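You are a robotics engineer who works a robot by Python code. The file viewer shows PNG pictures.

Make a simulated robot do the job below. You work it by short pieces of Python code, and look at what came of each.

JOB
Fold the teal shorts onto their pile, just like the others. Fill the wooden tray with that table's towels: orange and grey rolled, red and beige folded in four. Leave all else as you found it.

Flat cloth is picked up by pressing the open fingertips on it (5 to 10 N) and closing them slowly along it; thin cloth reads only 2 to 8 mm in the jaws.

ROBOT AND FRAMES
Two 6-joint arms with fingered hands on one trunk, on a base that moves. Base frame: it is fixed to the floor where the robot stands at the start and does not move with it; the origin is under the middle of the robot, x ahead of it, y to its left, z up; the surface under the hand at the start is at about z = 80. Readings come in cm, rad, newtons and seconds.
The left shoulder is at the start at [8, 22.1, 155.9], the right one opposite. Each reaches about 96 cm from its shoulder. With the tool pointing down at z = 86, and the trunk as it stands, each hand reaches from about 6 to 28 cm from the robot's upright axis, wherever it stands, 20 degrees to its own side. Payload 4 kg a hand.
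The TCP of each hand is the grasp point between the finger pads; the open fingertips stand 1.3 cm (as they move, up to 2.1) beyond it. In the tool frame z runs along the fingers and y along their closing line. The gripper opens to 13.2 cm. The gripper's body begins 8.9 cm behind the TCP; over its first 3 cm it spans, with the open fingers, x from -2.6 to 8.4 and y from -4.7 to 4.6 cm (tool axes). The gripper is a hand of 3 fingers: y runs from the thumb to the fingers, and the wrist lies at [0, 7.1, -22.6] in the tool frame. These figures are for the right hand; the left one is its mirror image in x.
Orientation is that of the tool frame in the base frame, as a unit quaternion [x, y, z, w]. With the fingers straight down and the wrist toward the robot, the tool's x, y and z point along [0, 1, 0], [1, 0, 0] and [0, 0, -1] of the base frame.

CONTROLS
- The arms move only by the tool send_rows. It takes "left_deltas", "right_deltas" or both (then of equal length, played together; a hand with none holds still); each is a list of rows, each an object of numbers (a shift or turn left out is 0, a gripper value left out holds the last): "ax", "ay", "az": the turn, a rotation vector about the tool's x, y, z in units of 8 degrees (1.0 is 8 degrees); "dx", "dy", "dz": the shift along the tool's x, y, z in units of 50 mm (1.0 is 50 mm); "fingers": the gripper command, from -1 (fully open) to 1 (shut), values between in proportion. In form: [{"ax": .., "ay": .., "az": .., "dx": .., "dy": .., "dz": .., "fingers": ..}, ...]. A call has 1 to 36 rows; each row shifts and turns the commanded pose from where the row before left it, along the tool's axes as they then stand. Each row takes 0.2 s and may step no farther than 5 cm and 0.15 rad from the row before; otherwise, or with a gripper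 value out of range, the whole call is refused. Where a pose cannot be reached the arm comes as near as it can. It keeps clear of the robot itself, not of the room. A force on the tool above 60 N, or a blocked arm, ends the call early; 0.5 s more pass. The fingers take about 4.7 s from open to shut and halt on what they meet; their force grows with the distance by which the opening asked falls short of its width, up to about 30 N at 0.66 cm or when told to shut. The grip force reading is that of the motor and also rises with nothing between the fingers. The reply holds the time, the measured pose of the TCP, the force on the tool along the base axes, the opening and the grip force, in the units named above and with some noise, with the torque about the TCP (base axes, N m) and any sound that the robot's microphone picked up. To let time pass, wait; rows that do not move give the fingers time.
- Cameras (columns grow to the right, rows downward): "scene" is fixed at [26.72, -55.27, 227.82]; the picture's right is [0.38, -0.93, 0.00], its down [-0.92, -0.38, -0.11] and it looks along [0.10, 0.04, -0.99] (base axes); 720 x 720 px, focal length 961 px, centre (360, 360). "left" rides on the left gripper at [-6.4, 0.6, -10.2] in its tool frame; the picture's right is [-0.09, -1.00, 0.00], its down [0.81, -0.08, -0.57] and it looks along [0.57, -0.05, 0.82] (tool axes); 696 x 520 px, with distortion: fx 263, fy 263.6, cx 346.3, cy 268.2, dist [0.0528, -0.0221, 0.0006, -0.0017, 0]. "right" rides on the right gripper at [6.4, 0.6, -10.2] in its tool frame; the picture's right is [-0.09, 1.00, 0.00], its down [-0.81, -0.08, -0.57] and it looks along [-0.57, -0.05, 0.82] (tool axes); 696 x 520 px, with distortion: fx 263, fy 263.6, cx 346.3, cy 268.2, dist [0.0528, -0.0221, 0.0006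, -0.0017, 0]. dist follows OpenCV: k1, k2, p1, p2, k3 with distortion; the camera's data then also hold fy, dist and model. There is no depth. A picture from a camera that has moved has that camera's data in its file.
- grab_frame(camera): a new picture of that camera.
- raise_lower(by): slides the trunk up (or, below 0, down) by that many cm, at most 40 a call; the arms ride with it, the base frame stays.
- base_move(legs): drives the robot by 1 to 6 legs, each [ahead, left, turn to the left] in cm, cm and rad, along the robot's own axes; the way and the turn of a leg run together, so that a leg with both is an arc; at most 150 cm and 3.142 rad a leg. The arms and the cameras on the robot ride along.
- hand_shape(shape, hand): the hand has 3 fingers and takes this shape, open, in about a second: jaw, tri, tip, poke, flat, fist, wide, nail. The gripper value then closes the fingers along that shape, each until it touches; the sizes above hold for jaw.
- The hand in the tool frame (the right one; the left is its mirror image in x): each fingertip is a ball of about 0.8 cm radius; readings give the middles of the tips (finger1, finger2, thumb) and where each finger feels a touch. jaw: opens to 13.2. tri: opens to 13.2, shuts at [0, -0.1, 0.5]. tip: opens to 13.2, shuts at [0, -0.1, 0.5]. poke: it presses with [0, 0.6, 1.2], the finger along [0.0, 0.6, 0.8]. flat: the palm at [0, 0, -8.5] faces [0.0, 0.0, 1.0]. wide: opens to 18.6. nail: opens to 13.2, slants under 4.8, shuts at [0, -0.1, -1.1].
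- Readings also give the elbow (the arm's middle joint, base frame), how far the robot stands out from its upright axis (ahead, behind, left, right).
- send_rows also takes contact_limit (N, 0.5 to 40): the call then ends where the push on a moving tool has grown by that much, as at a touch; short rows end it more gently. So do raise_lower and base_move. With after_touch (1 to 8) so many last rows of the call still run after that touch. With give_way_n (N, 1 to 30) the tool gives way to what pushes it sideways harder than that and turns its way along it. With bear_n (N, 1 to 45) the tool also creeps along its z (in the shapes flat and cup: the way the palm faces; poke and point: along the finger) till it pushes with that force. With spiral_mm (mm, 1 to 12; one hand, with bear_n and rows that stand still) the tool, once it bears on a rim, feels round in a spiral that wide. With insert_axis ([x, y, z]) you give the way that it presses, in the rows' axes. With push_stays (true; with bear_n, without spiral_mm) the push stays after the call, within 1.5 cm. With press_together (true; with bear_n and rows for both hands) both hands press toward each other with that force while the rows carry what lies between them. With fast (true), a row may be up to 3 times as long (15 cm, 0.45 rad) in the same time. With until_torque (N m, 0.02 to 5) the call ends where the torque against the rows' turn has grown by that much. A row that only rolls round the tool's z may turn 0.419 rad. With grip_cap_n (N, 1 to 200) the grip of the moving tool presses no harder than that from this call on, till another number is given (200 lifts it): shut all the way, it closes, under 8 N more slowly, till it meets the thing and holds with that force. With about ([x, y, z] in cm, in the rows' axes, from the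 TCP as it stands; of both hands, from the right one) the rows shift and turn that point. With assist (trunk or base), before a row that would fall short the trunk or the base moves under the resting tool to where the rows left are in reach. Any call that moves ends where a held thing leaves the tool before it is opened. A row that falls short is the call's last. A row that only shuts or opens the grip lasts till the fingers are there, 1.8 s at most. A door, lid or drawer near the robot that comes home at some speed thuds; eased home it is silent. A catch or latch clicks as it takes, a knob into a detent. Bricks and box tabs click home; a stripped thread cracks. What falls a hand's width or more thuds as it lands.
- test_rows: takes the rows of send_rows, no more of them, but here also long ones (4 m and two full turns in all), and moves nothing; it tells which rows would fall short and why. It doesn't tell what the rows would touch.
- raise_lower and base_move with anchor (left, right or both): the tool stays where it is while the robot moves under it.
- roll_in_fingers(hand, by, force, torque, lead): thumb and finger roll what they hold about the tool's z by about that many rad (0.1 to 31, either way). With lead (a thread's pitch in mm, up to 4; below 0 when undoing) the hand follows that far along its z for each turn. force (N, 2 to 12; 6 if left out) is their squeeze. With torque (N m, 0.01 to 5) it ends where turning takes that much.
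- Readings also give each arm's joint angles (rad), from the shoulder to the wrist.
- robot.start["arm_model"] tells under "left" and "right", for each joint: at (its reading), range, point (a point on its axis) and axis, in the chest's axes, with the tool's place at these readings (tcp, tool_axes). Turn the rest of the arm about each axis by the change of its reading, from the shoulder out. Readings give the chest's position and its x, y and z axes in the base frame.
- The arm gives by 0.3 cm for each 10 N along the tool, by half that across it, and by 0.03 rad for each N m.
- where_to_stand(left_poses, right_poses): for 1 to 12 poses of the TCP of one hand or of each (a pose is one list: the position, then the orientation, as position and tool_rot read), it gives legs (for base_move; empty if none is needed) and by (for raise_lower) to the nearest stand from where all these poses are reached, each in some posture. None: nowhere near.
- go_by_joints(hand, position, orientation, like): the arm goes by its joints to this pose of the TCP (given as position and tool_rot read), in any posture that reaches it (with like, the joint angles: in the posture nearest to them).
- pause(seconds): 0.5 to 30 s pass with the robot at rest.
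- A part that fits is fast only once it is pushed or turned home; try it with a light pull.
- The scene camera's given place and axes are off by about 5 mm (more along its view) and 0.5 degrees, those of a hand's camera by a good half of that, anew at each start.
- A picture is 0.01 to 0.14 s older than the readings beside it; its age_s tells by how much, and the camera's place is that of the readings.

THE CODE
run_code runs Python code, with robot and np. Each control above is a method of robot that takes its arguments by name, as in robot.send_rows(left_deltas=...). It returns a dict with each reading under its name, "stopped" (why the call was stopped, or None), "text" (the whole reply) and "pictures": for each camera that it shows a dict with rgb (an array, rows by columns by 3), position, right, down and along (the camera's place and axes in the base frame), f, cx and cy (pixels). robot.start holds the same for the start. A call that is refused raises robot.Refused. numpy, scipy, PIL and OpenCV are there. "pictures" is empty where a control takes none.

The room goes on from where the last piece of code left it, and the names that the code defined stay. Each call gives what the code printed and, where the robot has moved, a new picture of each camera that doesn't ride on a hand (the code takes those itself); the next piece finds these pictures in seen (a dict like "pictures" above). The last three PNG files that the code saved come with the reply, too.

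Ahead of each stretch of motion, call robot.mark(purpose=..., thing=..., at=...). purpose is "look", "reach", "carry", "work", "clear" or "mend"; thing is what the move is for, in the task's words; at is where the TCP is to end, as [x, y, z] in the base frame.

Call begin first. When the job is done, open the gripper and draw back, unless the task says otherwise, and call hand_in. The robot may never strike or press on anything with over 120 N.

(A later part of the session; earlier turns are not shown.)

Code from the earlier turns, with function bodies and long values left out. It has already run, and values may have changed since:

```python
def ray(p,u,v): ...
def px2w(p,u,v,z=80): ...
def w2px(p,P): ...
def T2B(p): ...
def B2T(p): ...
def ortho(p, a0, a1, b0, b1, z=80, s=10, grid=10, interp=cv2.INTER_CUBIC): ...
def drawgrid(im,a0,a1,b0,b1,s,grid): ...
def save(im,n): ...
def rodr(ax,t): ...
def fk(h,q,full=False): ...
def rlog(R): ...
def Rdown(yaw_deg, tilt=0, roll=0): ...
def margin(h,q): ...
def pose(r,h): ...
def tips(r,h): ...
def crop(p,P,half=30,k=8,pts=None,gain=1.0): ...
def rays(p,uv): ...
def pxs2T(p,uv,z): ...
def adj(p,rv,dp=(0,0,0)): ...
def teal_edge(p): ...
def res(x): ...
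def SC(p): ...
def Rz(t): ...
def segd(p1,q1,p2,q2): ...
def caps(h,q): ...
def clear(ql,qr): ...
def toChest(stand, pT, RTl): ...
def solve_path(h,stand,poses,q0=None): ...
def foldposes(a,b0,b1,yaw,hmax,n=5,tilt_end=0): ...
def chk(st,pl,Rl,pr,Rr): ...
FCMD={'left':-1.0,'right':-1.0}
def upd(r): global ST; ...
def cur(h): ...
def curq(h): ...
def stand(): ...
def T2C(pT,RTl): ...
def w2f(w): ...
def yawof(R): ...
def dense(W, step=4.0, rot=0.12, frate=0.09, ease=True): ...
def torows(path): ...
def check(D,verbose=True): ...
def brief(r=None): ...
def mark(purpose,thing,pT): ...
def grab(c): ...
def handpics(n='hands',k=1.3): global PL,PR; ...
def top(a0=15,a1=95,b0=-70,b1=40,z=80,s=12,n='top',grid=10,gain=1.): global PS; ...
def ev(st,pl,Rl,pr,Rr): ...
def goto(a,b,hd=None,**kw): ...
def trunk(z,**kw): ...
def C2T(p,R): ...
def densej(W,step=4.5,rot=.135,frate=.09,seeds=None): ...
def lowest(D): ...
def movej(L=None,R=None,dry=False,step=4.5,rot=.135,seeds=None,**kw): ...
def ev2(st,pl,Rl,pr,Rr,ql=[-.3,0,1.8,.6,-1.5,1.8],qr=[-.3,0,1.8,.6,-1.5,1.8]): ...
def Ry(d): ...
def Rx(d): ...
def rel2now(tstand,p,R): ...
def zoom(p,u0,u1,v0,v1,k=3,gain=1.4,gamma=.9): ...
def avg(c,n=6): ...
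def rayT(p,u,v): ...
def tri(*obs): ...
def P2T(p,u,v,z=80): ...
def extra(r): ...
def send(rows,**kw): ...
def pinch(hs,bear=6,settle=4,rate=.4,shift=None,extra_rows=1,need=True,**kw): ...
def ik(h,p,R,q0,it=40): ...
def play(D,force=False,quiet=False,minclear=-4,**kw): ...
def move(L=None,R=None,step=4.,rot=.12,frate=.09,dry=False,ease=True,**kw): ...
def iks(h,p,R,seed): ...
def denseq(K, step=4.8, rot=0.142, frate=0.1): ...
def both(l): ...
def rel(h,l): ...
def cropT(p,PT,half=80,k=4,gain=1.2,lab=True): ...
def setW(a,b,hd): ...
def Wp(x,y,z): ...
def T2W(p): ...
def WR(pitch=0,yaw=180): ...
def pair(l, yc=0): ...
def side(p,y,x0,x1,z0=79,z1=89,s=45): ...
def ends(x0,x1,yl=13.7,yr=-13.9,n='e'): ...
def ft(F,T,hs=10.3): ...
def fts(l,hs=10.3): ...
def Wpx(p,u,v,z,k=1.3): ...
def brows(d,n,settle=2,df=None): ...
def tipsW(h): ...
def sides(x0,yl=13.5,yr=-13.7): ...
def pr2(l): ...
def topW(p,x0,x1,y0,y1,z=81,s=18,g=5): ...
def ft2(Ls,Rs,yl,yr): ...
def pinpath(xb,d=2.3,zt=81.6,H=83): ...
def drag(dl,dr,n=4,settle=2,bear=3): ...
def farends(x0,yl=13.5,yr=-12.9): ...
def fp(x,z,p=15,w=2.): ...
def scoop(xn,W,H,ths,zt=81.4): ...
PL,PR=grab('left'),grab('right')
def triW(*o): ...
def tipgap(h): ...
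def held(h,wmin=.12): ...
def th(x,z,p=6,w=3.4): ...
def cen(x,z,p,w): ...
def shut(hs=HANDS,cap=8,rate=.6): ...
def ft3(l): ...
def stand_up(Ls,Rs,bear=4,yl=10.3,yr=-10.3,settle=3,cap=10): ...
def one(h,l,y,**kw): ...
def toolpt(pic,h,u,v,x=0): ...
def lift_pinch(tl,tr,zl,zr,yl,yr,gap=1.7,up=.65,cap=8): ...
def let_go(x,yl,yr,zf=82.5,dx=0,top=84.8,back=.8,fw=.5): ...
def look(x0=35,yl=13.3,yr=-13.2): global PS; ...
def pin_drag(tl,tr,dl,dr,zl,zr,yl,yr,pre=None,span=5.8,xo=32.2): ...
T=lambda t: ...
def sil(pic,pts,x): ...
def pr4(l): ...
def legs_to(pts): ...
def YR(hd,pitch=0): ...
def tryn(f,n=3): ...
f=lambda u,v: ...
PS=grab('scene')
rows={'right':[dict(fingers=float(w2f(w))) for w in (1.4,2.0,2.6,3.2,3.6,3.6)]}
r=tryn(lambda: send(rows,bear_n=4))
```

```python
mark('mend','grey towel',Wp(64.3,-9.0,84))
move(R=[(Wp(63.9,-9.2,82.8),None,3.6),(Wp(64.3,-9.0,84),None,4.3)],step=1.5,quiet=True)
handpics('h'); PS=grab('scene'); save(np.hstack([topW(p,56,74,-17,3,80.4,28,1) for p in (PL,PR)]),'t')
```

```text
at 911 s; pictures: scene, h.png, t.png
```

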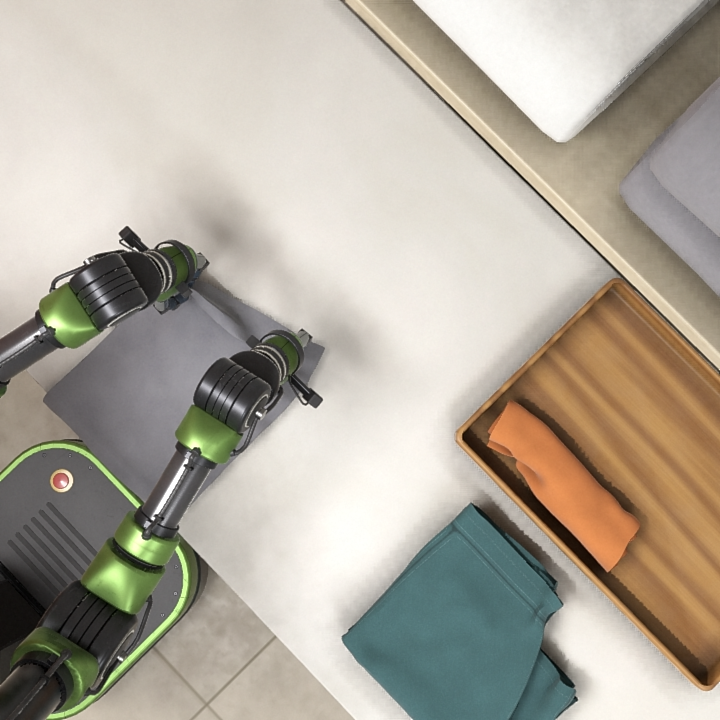

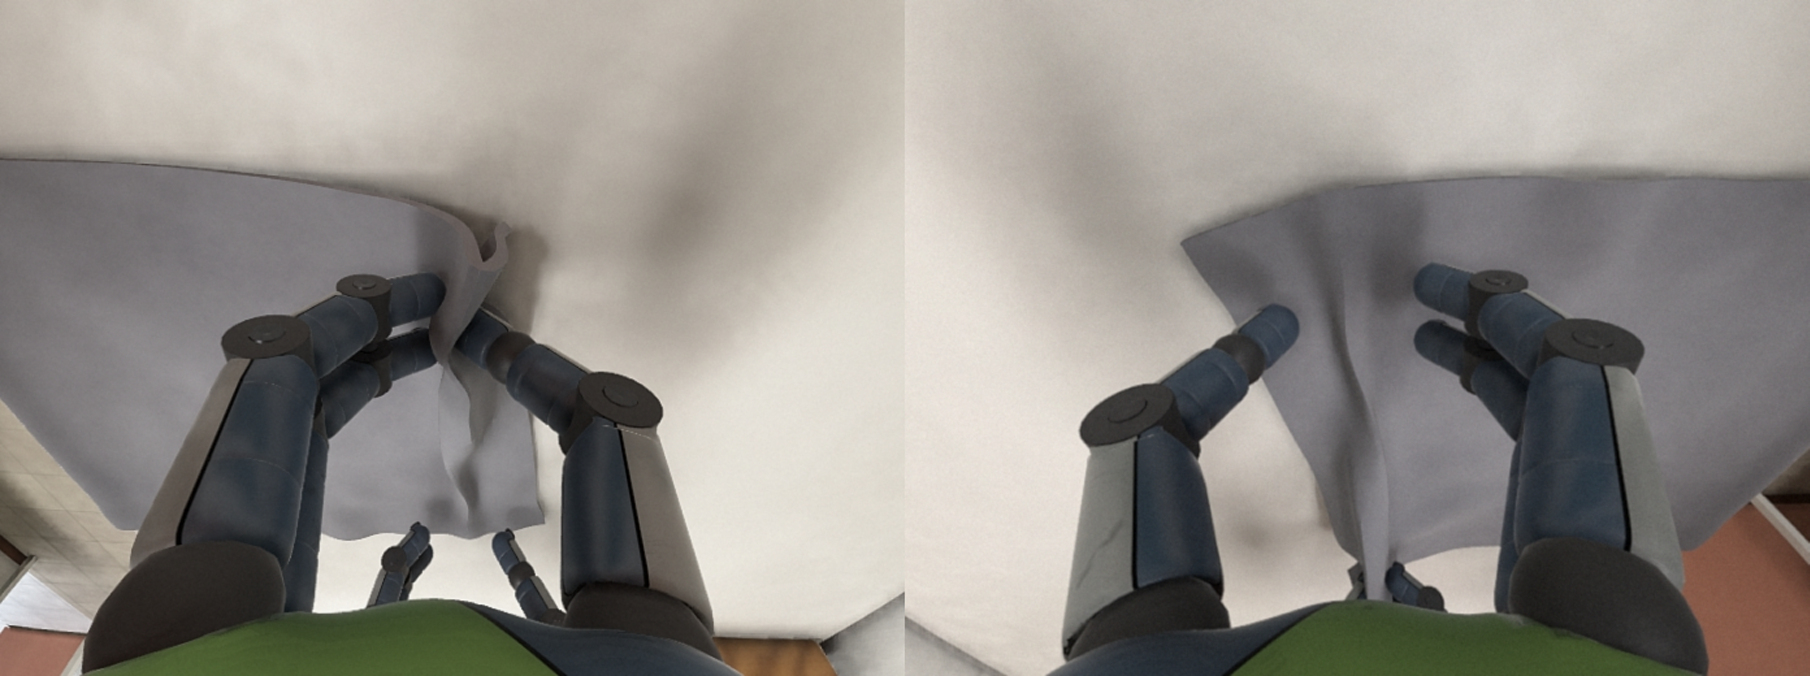

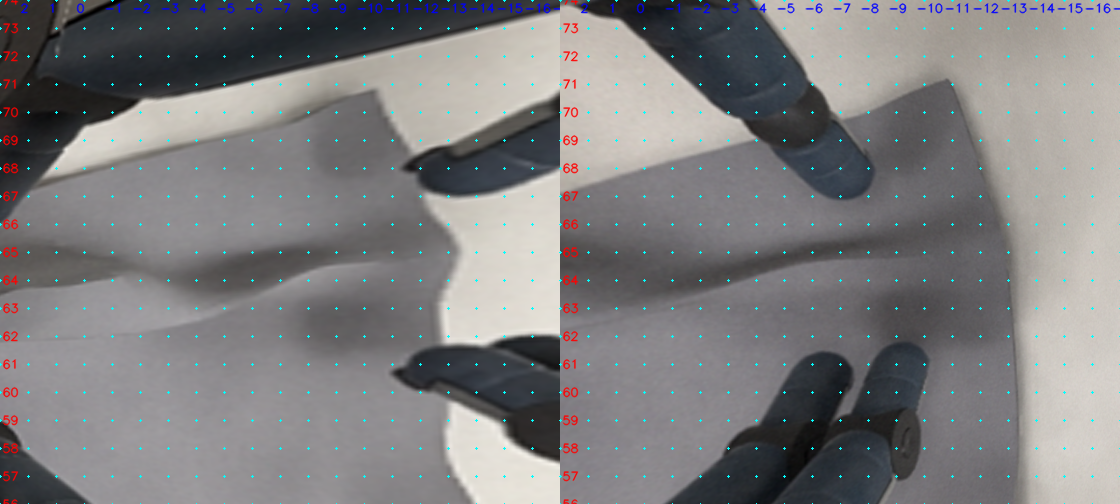

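```python
mark('mend','grey towel',Wp(66.25,-8.4,81.6))
move(R=[(Wp(66.2,-8.4,83.4),WR(0,192),3.1),(Wp(66.2,-8.4,81.85),)],step=1.6,quiet=True)
handpics('h0')
tryn(lambda: pinch(['right'],bear=6,settle=3,rate=.4,grip_cap_n=12,need=False)); print(tipgap('left'),tipgap('right'))
handpics('h'); save(np.hstack([zoom(PR,230,430,150,470,3,1.7),zoom(PL,280,480,150,470,3,1.7)]),'z')
```

```text
5 rows {'right': 'err 2.33@5 marg 0.00 jump 0.07 zlink 105 q [-0.23, 0.39, 1.23, -0.02, -0.92, -3.0]'} clear 7.4@0
Traceback (most recent call last):
  File "code273", line 2, in <module>
    move(R=[(Wp(66.2,-8.4,83.4),WR(0,192),3.1),(Wp(66.2,-8.4,81.85),)],step=1.6,quiet=True)
    ~~~~^^^^^^^^^^^^^^^^^^^^^^^^^^^^^^^^^^^^^^^^^^^^^^^^^^^^^^^^^^^^^^^^^^^^^^^^^^^^^^^^^^^
  File "code50", line 19, in move
    return play(D,**kw)
  File "code50", line 9, in play
    raise RuntimeError('path not ok: '+t.split('\n')[0])
RuntimeError: path not ok: right hand would fall short: row 2, 3 (row 2: joint 6 at its end (1 is at the shoulder); short by 0.3 cm and 0.017 rad; no clear posture reaches the last pose from here; it does with the base 0.0 cm ahead and 10.0 to the left; it does with the tool turned by [-0.227, -0.14, 0.0] rad about the base axes; with assist the robot looks for a place from which the rows are in reach)
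at 911 s; pictures: scene
```

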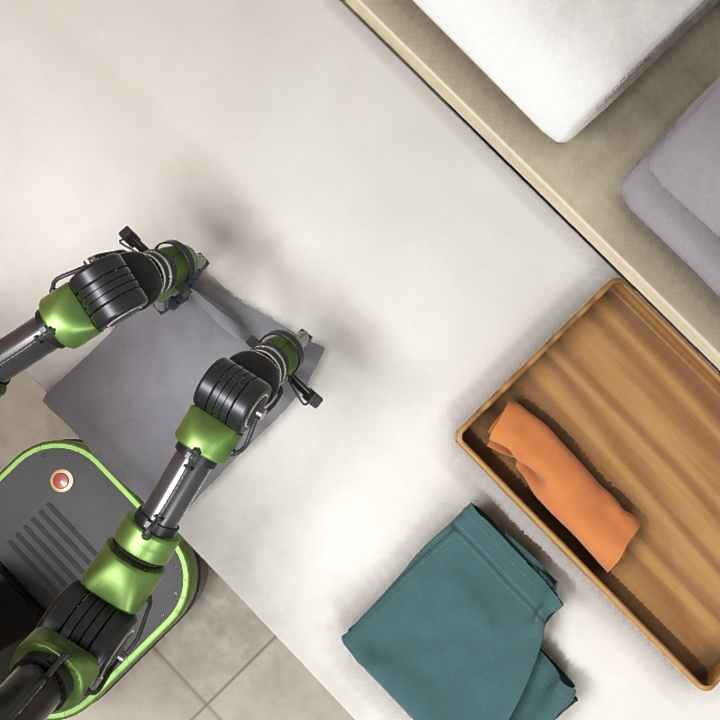

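```python
move(R=[(Wp(66.2,-8.4,83.4),WR(0,186),3.1),(Wp(66.2,-8.4,81.85),)],step=1.6,quiet=True)
handpics('h0')
tryn(lambda: pinch(['right'],bear=6,settle=3,rate=.4,grip_cap_n=12,need=False)); print(tipgap('left'),tipgap('right'))
handpics('h'); save(np.hstack([zoom(PR,230,430,150,470,3,1.7),zoom(PL,280,480,150,470,3,1.7)]),'z')
```

```text
L [44.6 -3.5 85.1] yaw 178 z [-0.02  0.   -1.  ] w 1.01 g 11.9 F [ 0.5 -0.6 -0.8] tipz [84.8 84.8 84.9]
R [ 48.6 -21.9  81.5] yaw -174 z [-0.01  0.   -1.  ] w 1.25 g 11.6 F [-1.6  0.2  6.4] tipz [81.2 81.3 81.5]
t 917.1 stand [-17.1 -13.6   0.  139.9] stopped: None
1.6949999999999998 1.775
at 917 s; pictures: scene, h0.png, h.png, z.png
```

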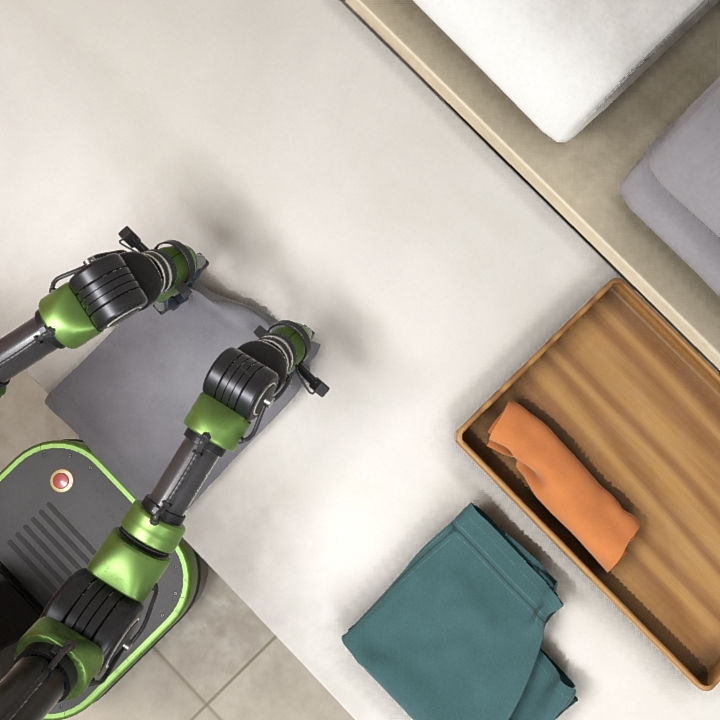

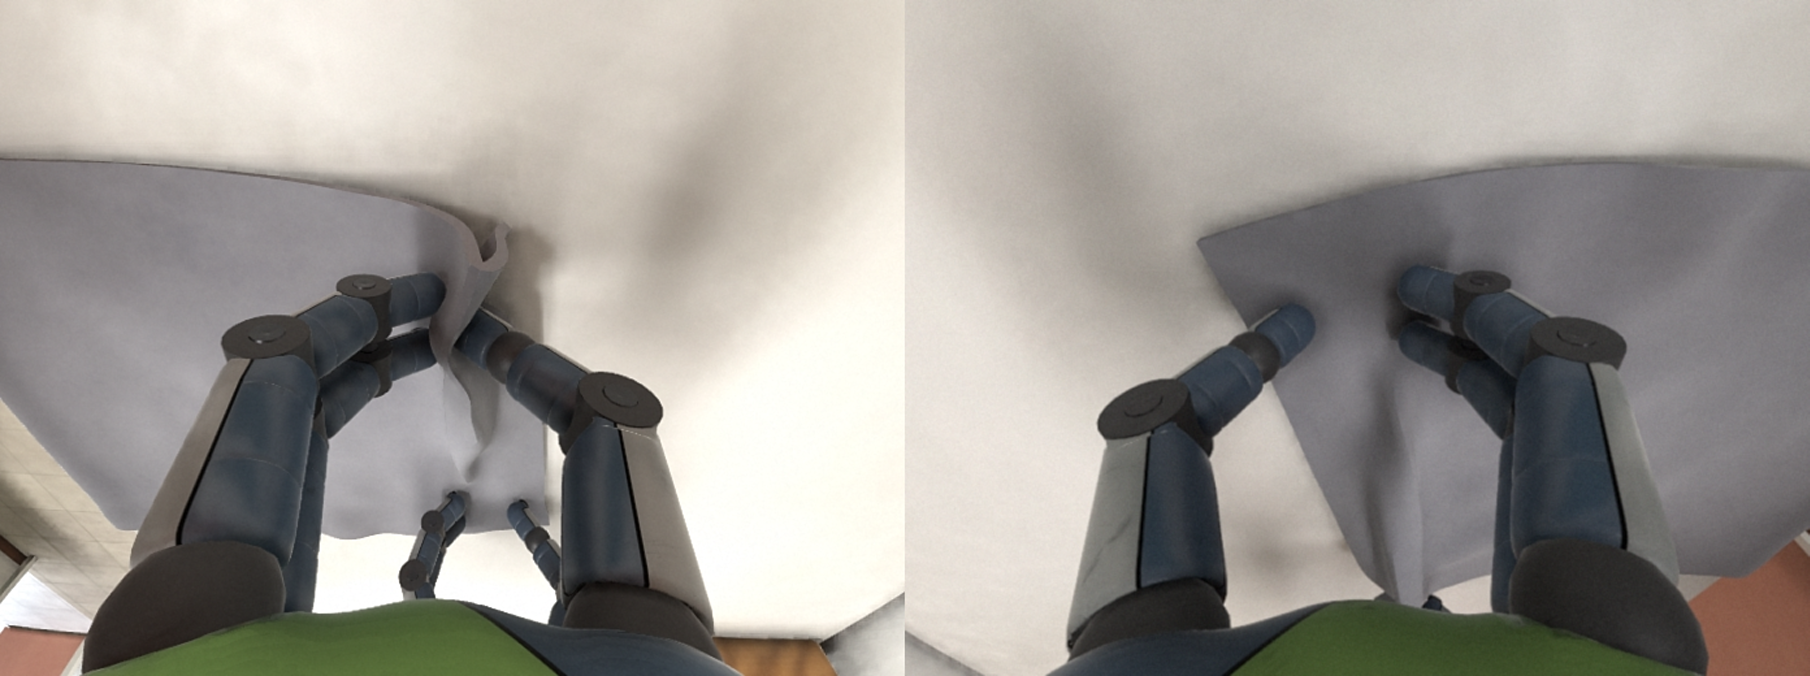

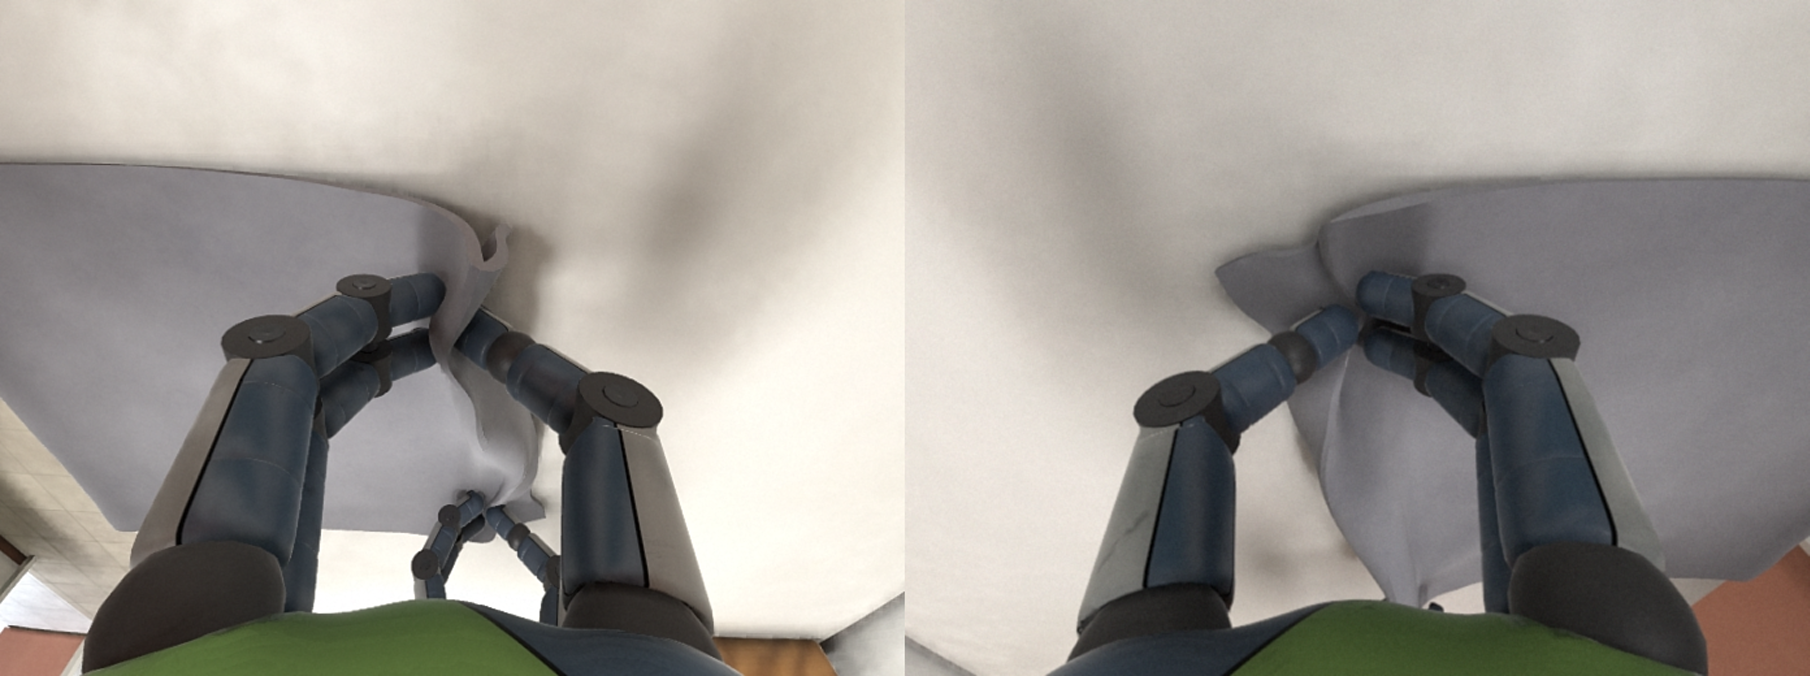

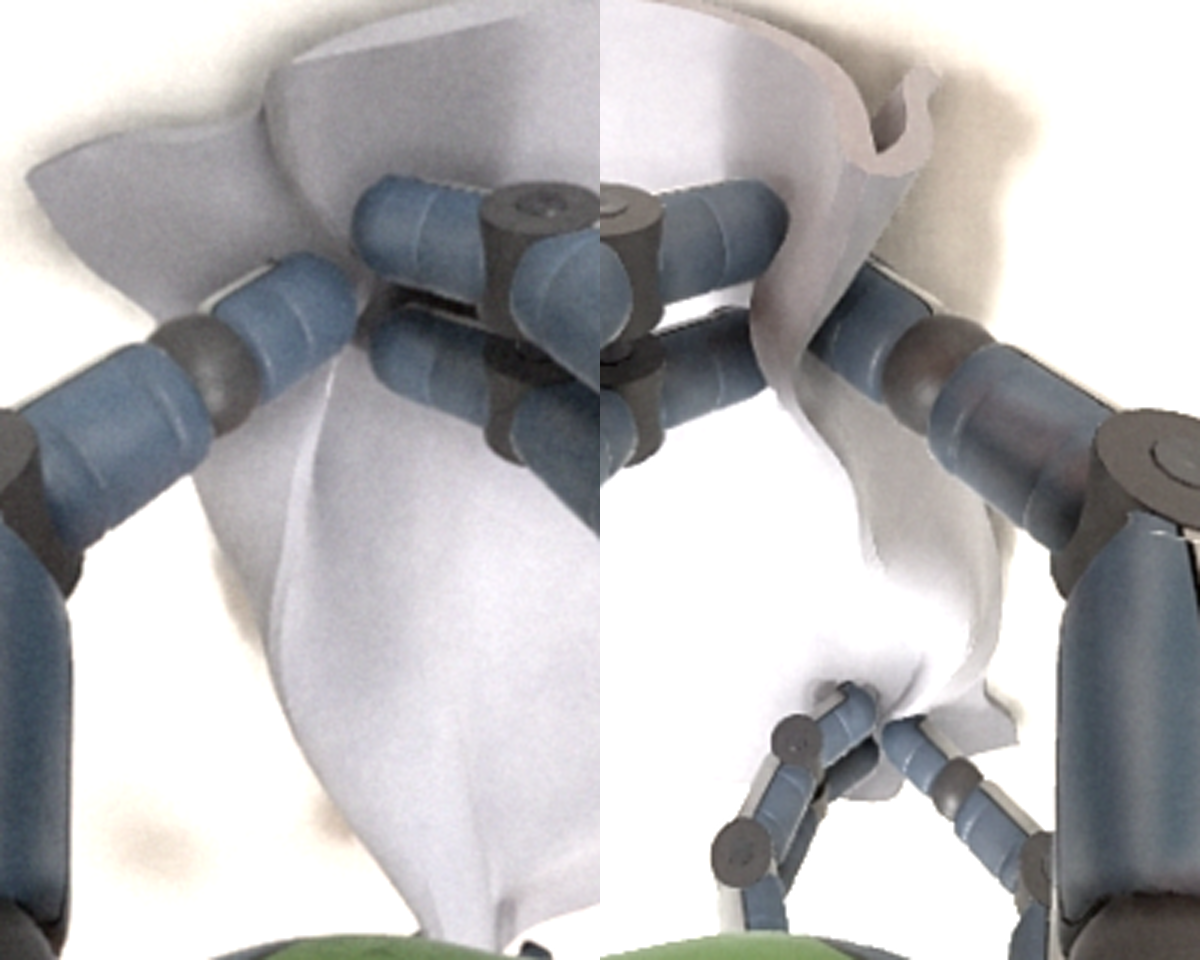

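```python
def pairo(l,yc=0,dz=0,dx=0):
    o={'L':[],'R':[]}
    for t in l:
        x,z,p,hs=t[:4]
        o['L'].append((Wp(x,yc+hs,z),WR(p),None)); o['R'].append((Wp(x+dx,yc-hs,z+dz),WR(p),None))
    return o
mark('carry','grey towel',Wp(84,-10.1,125))
P=pairo([(61,92,10,10.0),(60,104,30,10.1),(69,118,53,10.15),(84,123,62,10.15)],yc=0,dz=1.8)
P['L'].insert(0,(Wp(62.3,10,86),WR(0),None)); P['R'].insert(0,(Wp(64.5,-9.2,86),WR(0,183),None))
move(**P,step=[2.5,3.5,4,4,4])
print(tipgap('left'),tipgap('right')); handpics('h')
```

```text
18 rows {'left': 'err 0.01@3 marg 0.10 jump 0.13 zlink 103 q [-0.23, 0.58, 1.61, -0.53, -0.46, -2.71]', 'right': 'err 0.01@1 marg 0.04 jump 0.17 zlink 103 q [-0.22, 0.6, 1.63, -0.47, -0.49, -2.77]'} clear 6.7@3
L [43.  -3.4 95.7] yaw -180 z [ 0.29 -0.   -0.96] w 0.97 g 11.5 F [-0.2  0.2 -1.6] tipz [95.1 95.1 95.7]
R [ 42.8 -23.5  97.6] yaw 180 z [ 0.29 -0.   -0.96] w 0.0 g 12.4 F [-0.7  0.3  1.6] tipz [97.  96.9 97.5]
t 919.1 stand [-17.1 -13.6   0.  139.9] stopped: stopped in row 7 (right hand): the held thing left the tool; the commanded pose is now the measured one
  | stopped in row 7 (right hand): the held thing left the tool; the commanded pose is now the measured one
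Traceback (most recent call last):
  File "code275", line 10, in <module>
    move(**P,step=[2.5,3.5,4,4,4])
    ~~~~^^^^^^^^^^^^^^^^^^^^^^^^^^
  File "code50", line 19, in move
    return play(D,**kw)
  File "code50", line 10, in play
    r=send(rows,**kw)
  File "code39", line 11, in send
    if not ('contact_limit' in kw and r['stopped']): raise RuntimeError('call ended early: '+str(r['stopped']))
                                                     ^^^^^^^^^^^^^^^^^^^^^^^^^^^^^^^^^^^^^^^^^^^^^^^^^^^^^^^^^^
RuntimeError: call ended early: stopped in row 7 (right hand): the held thing left the tool; the commanded pose is now the measured one
at 919 s; pictures: scene
```

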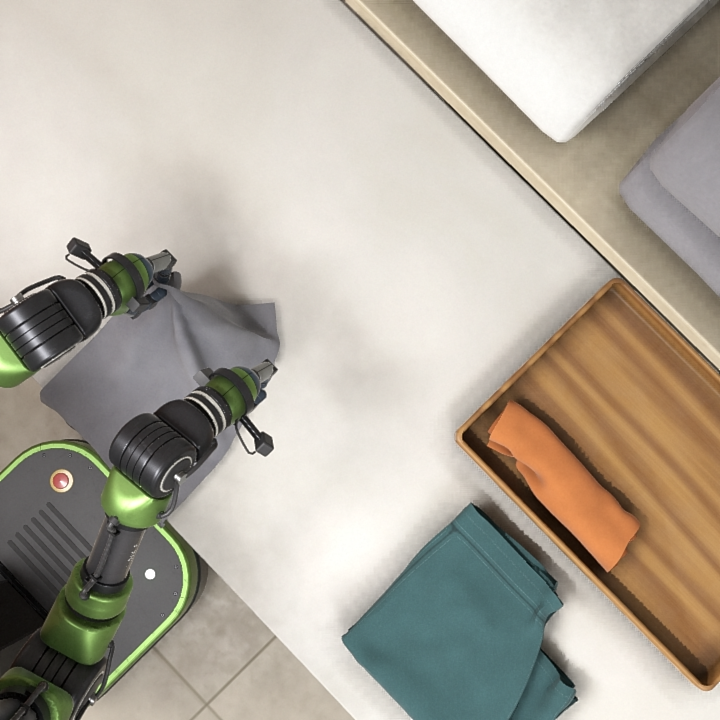

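```python
handpics('h'); PS=grab('scene'); save(np.hstack([topW(p,40,76,-20,18,80.6,14,2) for p in (PS,PL,PR)]),'t'); print(tipgap('left'),FCMD)
```

```text
1.6949999999999998 {'left': 1.0, 'right': 1.0}
at 922 s; pictures: h.png, t.png
```

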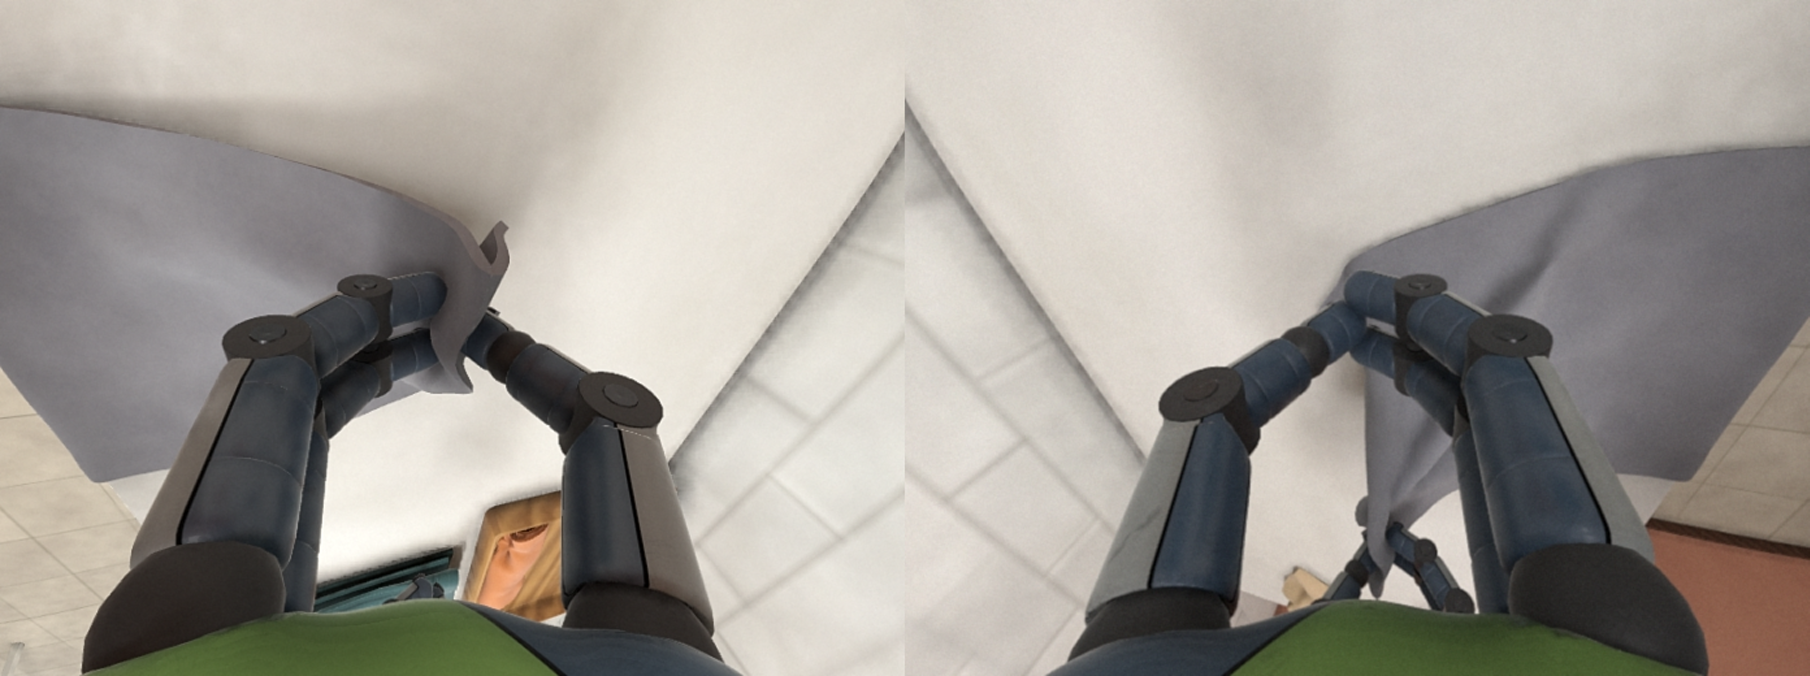

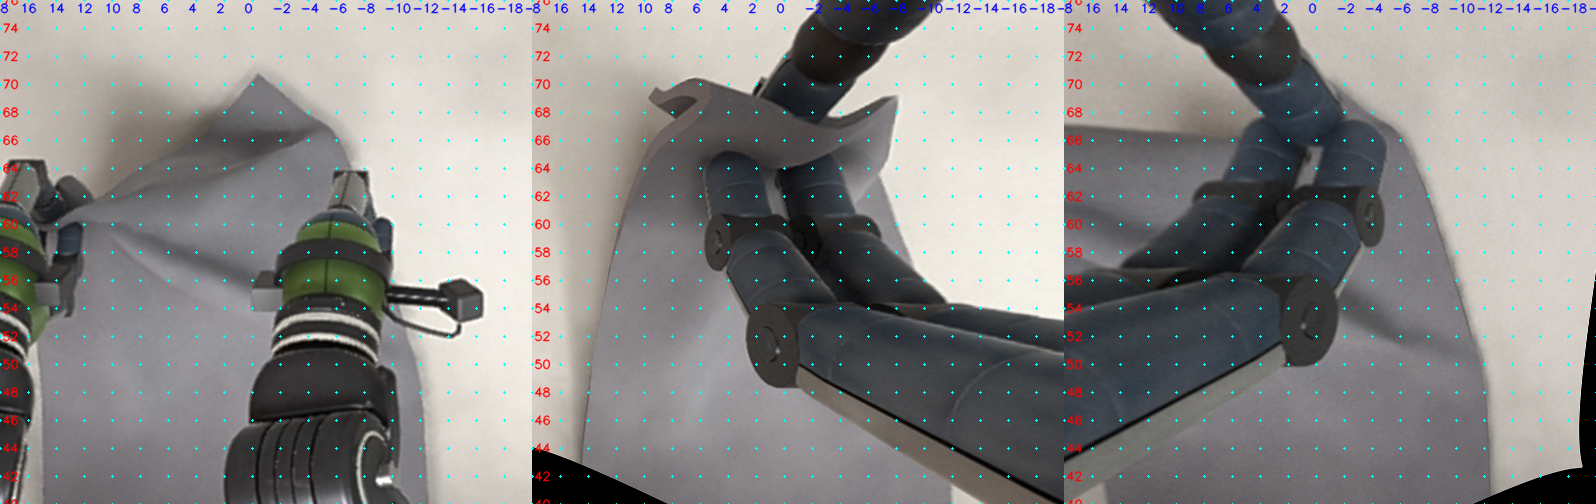

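```python
mark('mend','grey towel',Wp(66.5,-2,88))
move(L=[(Wp(63,14,93.5),WR(10)),(Wp(65,18,91),WR(4))],R=[(Wp(62.5,-7,94),WR(10),3.),(Wp(66,-2.5,89),WR(0),6.0)],step=3)
handpics('h'); PS=grab('scene'); save(np.hstack([topW(p,54,76,-14,20,80.6,16,2) for p in (PS,PL,PR)]),'t'); print(tipgap('left'))
```

```text
13 rows {'left': 'err 1.04@13 marg 0.00 jump 0.03 zlink 103 q [-0.09, 0.3, 1.61, -0.07, -1.15, -3.0]', 'right': 'err 0.01@2 marg 0.15 jump 0.08 zlink 103 q [-0.36, 0.46, 1.33, -0.25, -1.14, -2.75]'} clear 7.2@0
Traceback (most recent call last):
  File "code277", line 2, in <module>
    move(L=[(Wp(63,14,93.5),WR(10)),(Wp(65,18,91),WR(4))],R=[(Wp(62.5,-7,94),WR(10),3.),(Wp(66,-2.5,89),WR(0),6.0)],step=3)
    ~~~~^^^^^^^^^^^^^^^^^^^^^^^^^^^^^^^^^^^^^^^^^^^^^^^^^^^^^^^^^^^^^^^^^^^^^^^^^^^^^^^^^^^^^^^^^^^^^^^^^^^^^^^^^^^^^^^^^^^
  File "code50", line 19, in move
    return play(D,**kw)
  File "code50", line 9, in play
    raise RuntimeError('path not ok: '+t.split('\n')[0])
RuntimeError: path not ok: left hand would fall short: row 11 (row 11: joint 6 at its end (1 is at the shoulder); short by 0.8 cm and 0.017 rad; the last pose is in reach with the trunk moved by 15.0 cm; with assist the robot looks for a place from which the rows are in reach)
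at 922 s; pictures: scene
```

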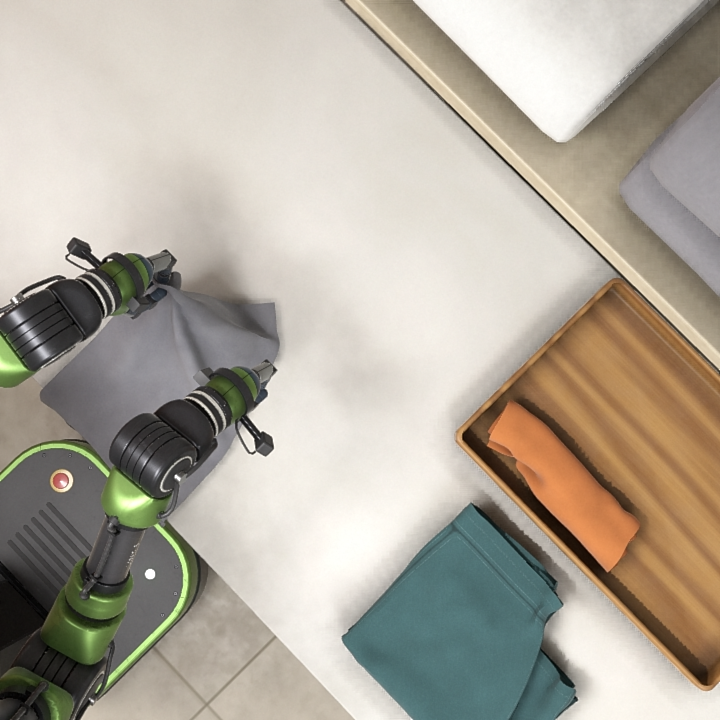

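```python
move(L=[(Wp(62,14,93.5),WR(10,186)),(Wp(63,17.5,91),WR(4,190))],R=[(Wp(62.5,-7,94),WR(10,184),3.),(Wp(66,-2.5,89),WR(0,189),6.0)],step=3)
handpics('h'); PS=grab('scene'); save(np.hstack([topW(p,54,76,-14,20,80.6,16,2) for p in (PS,PL,PR)]),'t'); print(tipgap('left'))
```

```text
13 rows {'left': 'err 0.01@2 marg 0.16 jump 0.02 zlink 103 q [-0.13, 0.26, 1.67, -0.22, -1.19, -2.83]', 'right': 'err 0.01@2 marg 0.07 jump 0.08 zlink 103 q [-0.34, 0.45, 1.35, -0.13, -1.11, -2.93]'} clear 7.2@0
L [45.4  4.  91. ] yaw -170 z [ 0.07  0.   -1.  ] w 0.97 g 11.9 F [ 0.4 -1.4 -0.5] tipz [90.5 90.6 90.9]
R [ 48.4 -15.9  89. ] yaw -171 z [ 0.  0. -1.] w 5.93 g 0.0 F [-0.5 -0.4  1.2] tipz [88.5 88.5 88.6]
t 926.9 stand [-17.1 -13.6   0.  139.9] stopped: None
1.6949999999999998
at 927 s; pictures: scene, h.png, t.png
```

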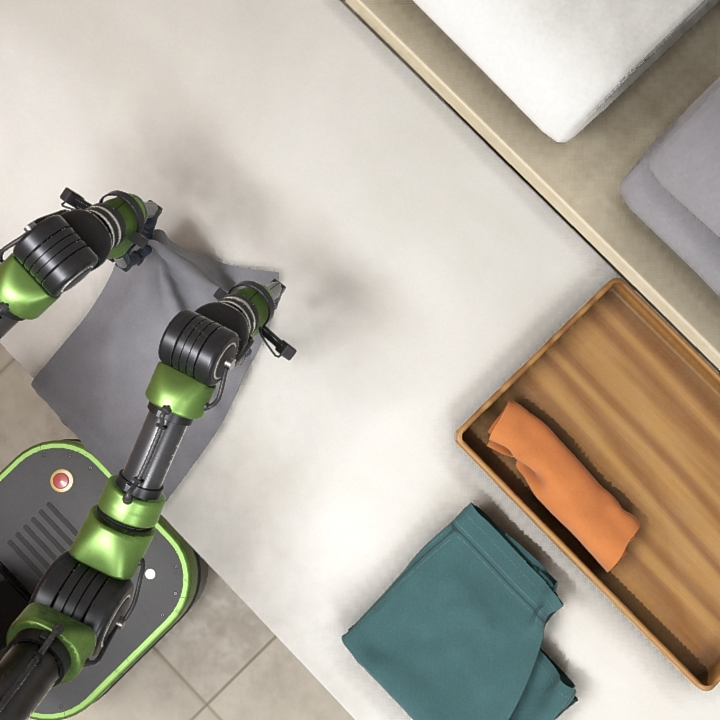

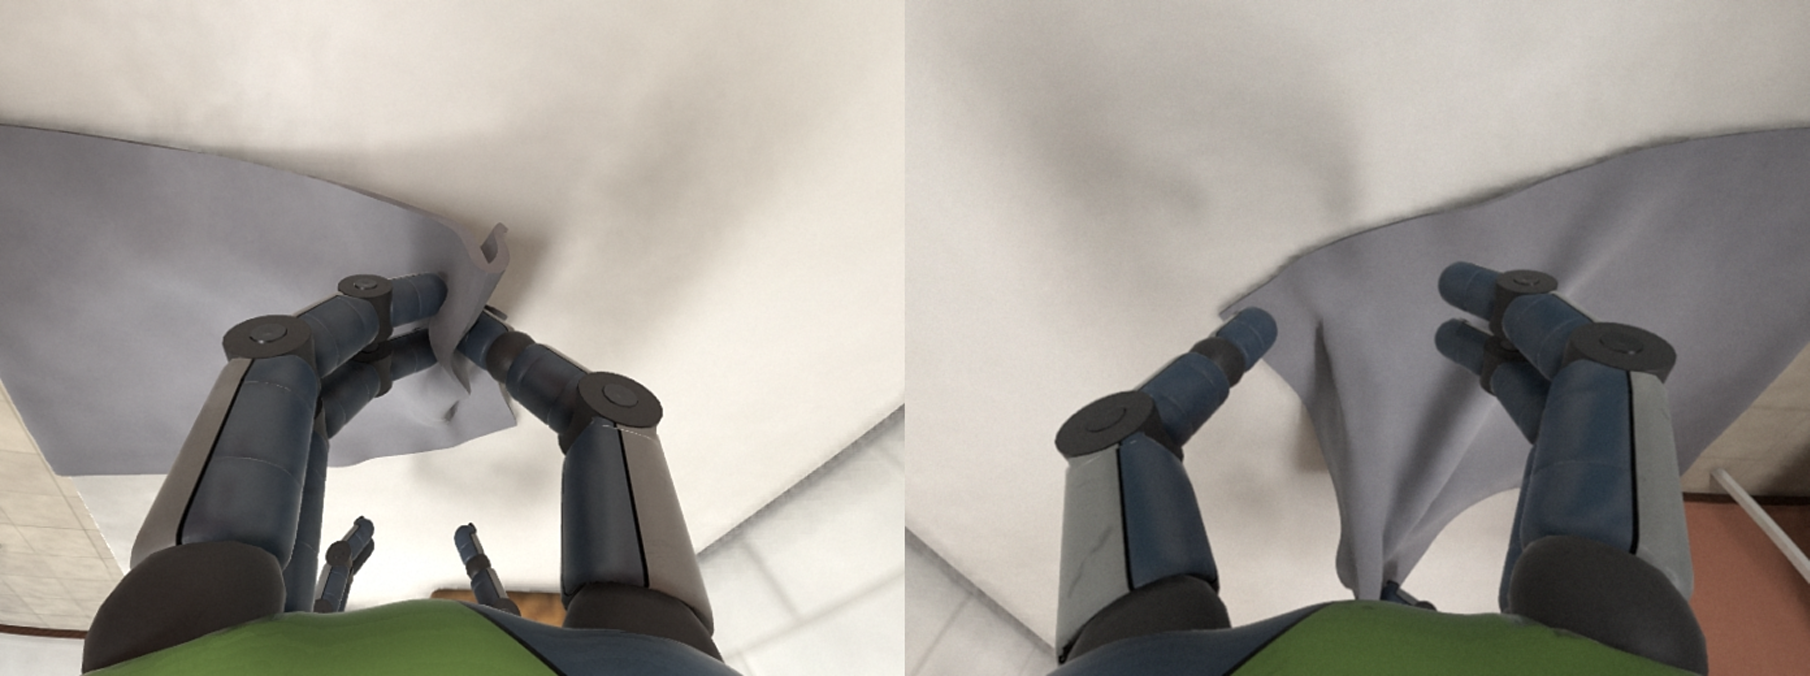

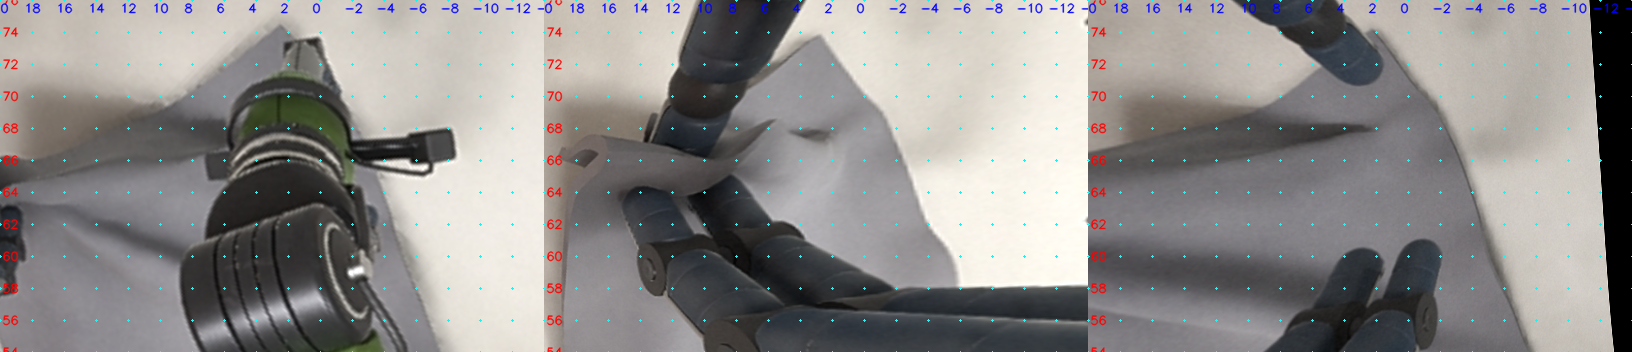

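```python
mark('mend','grey towel',Wp(70.5,20.5,86))
move(L=[(Wp(67,19,89),WR(4,190)),(Wp(70.5,20.5,86),WR(4,190))],R=[(Wp(67.5,-1,88),WR(2,189),5),(Wp(69,0.5,87),WR(2,189),4.3)],step=2.5)
handpics('h'); PS=grab('scene'); save(np.hstack([topW(p,60,80,-10,24,80.5,16,2) for p in (PS,PL,PR)]),'t'); print(tipgap('left'))
```

```text
6 rows {'left': 'err 0.00@0 marg 0.15 jump 0.10 zlink 105 q [-0.06, 0.44, 1.26, -0.19, -0.95, -2.86]', 'right': 'err 0.01@6 marg 0.07 jump 0.06 zlink 108 q [-0.38, 0.54, 1.14, -0.19, -0.96, -2.87]'} clear 6.9@4
L [52.8  7.  86. ] yaw -170 z [ 0.07  0.   -1.  ] w 0.94 g 11.9 F [-0.  -0.7 -0.5] tipz [85.6 85.6 85.9]
R [ 51.4 -13.   87. ] yaw -171 z [ 0.03  0.   -1.  ] w 4.13 g 0.0 F [-0.9 -0.5  1.9] tipz [86.3 86.3 86.7]
t 928.8 stand [-17.1 -13.6   0.  139.9] stopped: None
1.6949999999999998
at 929 s; pictures: scene, h.png, t.png
```

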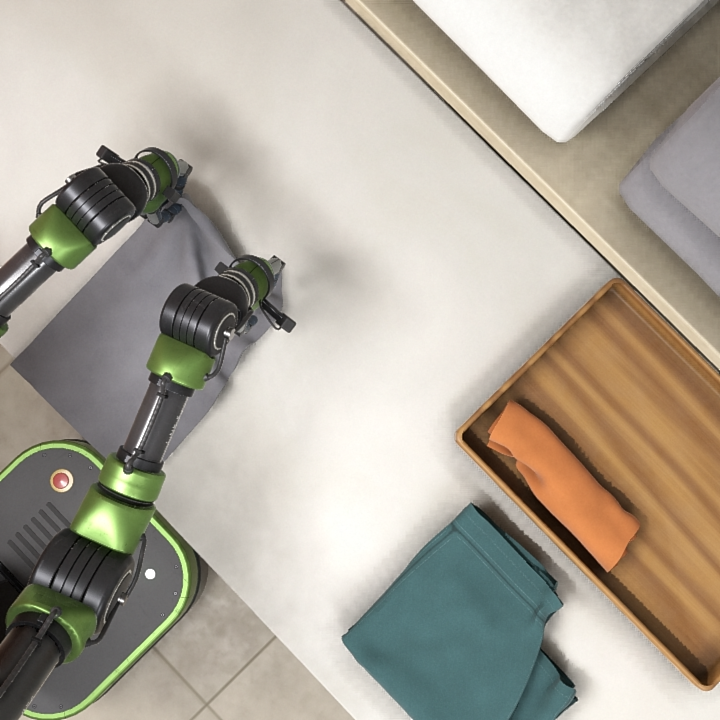

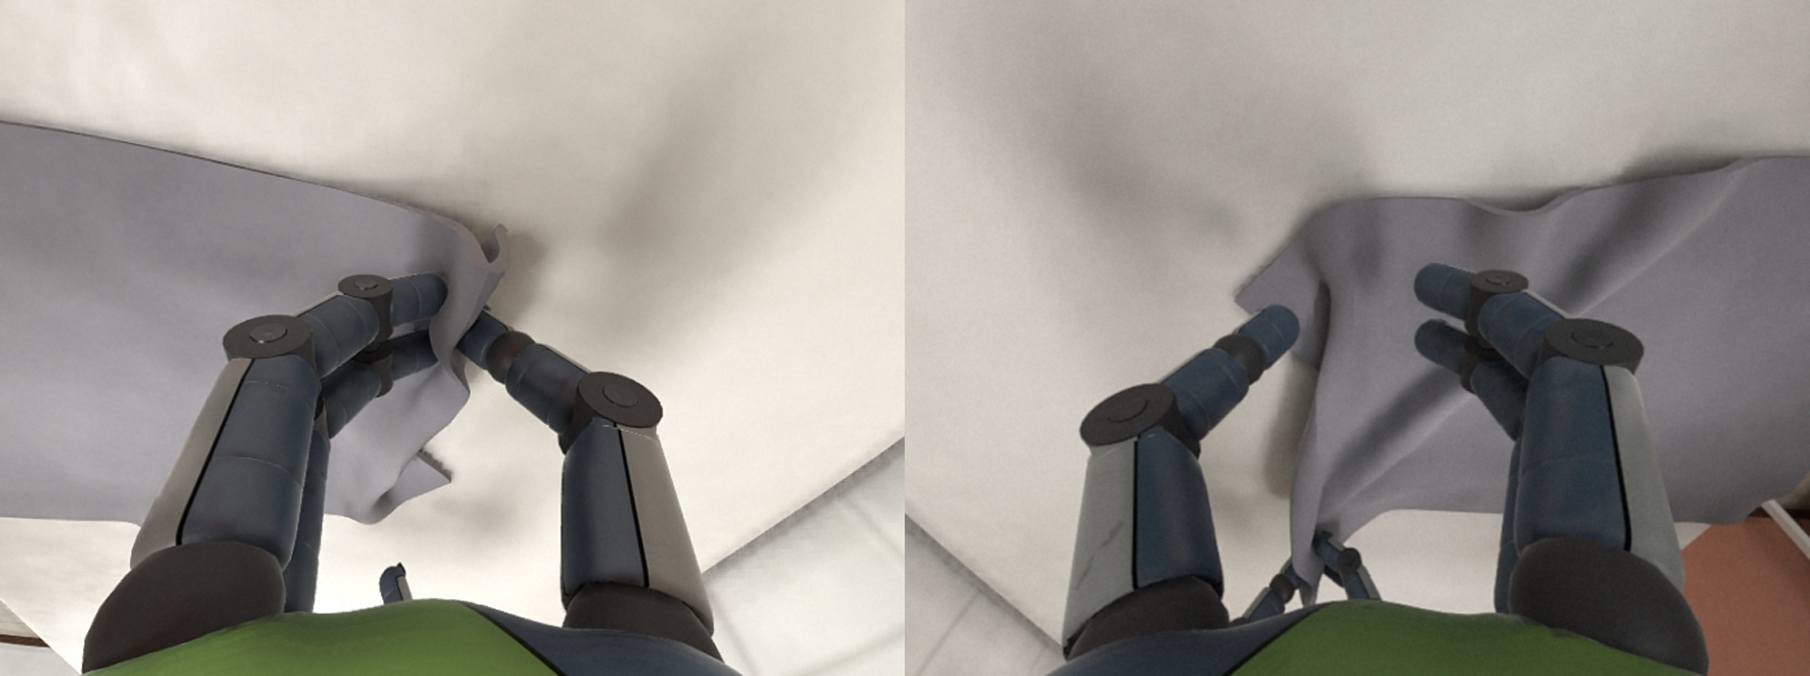

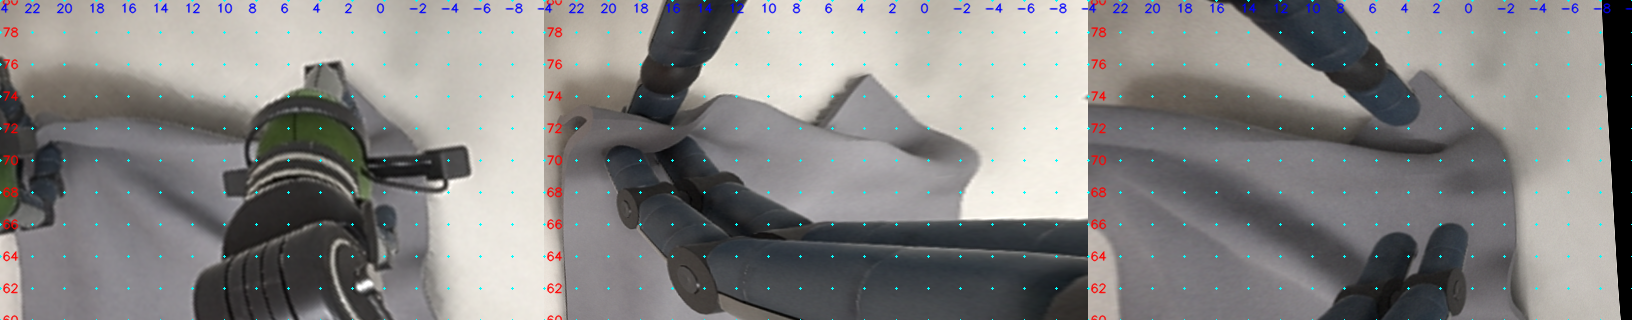

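```python
for ch in (140,136,133):
    for x in (70,72):
        print(ch,x,ev2((-17.1,-13.6,0,ch),Wp(70.5,20.5,86),WR(4,190),Wp(x,1,82.2),WR(-14,190),curq('left'),curq('right')))
print(T2W(P2T(PR,(1235-905)/1.3,298/1.3,80.4)),T2W(P2T(PR,(1292-905)/1.3,352/1.3,80.4)),T2W(P2T(PR,(1312-905)/1.3,215/1.3,80.8)))
print(triW((PR,(1235-905)/1.3,298/1.3),(PL,451/1.3,482/1.3)))
save(np.hstack([zoom(PR,220,420,130,330,4,1.6),zoom(PL,220,420,260,460,4,1.4)]),'z')
```

```text
140 70 (True, False)
140 72 (True, False)
136 70 (7.7, 0.11, 0.07, [-0.05, 0.44, 1.37, -0.17, -1.06, -2.89], [-0.35, 0.86, 0.57, -0.05, -0.97, -2.93])
136 72 (True, False)
133 70 (7.7, 0.1, 0.07, [-0.05, 0.45, 1.43, -0.16, -1.14, -2.91], [-0.35, 0.82, 0.73, -0.05, -1.09, -2.94])
133 72 (8.4, 0.1, 0.06, [-0.05, 0.45, 1.43, -0.16, -1.14, -2.91], [-0.34, 0.95, 0.48, -0.04, -0.97, -2.94])
[75.6  3.1 80.4] [72.7  6.5 80.4] [71.3 -1.6 80.8]
(array([75.6,  3.2, 80.2]), [0.04, 0.04])
at 929 s; pictures: z.png
```

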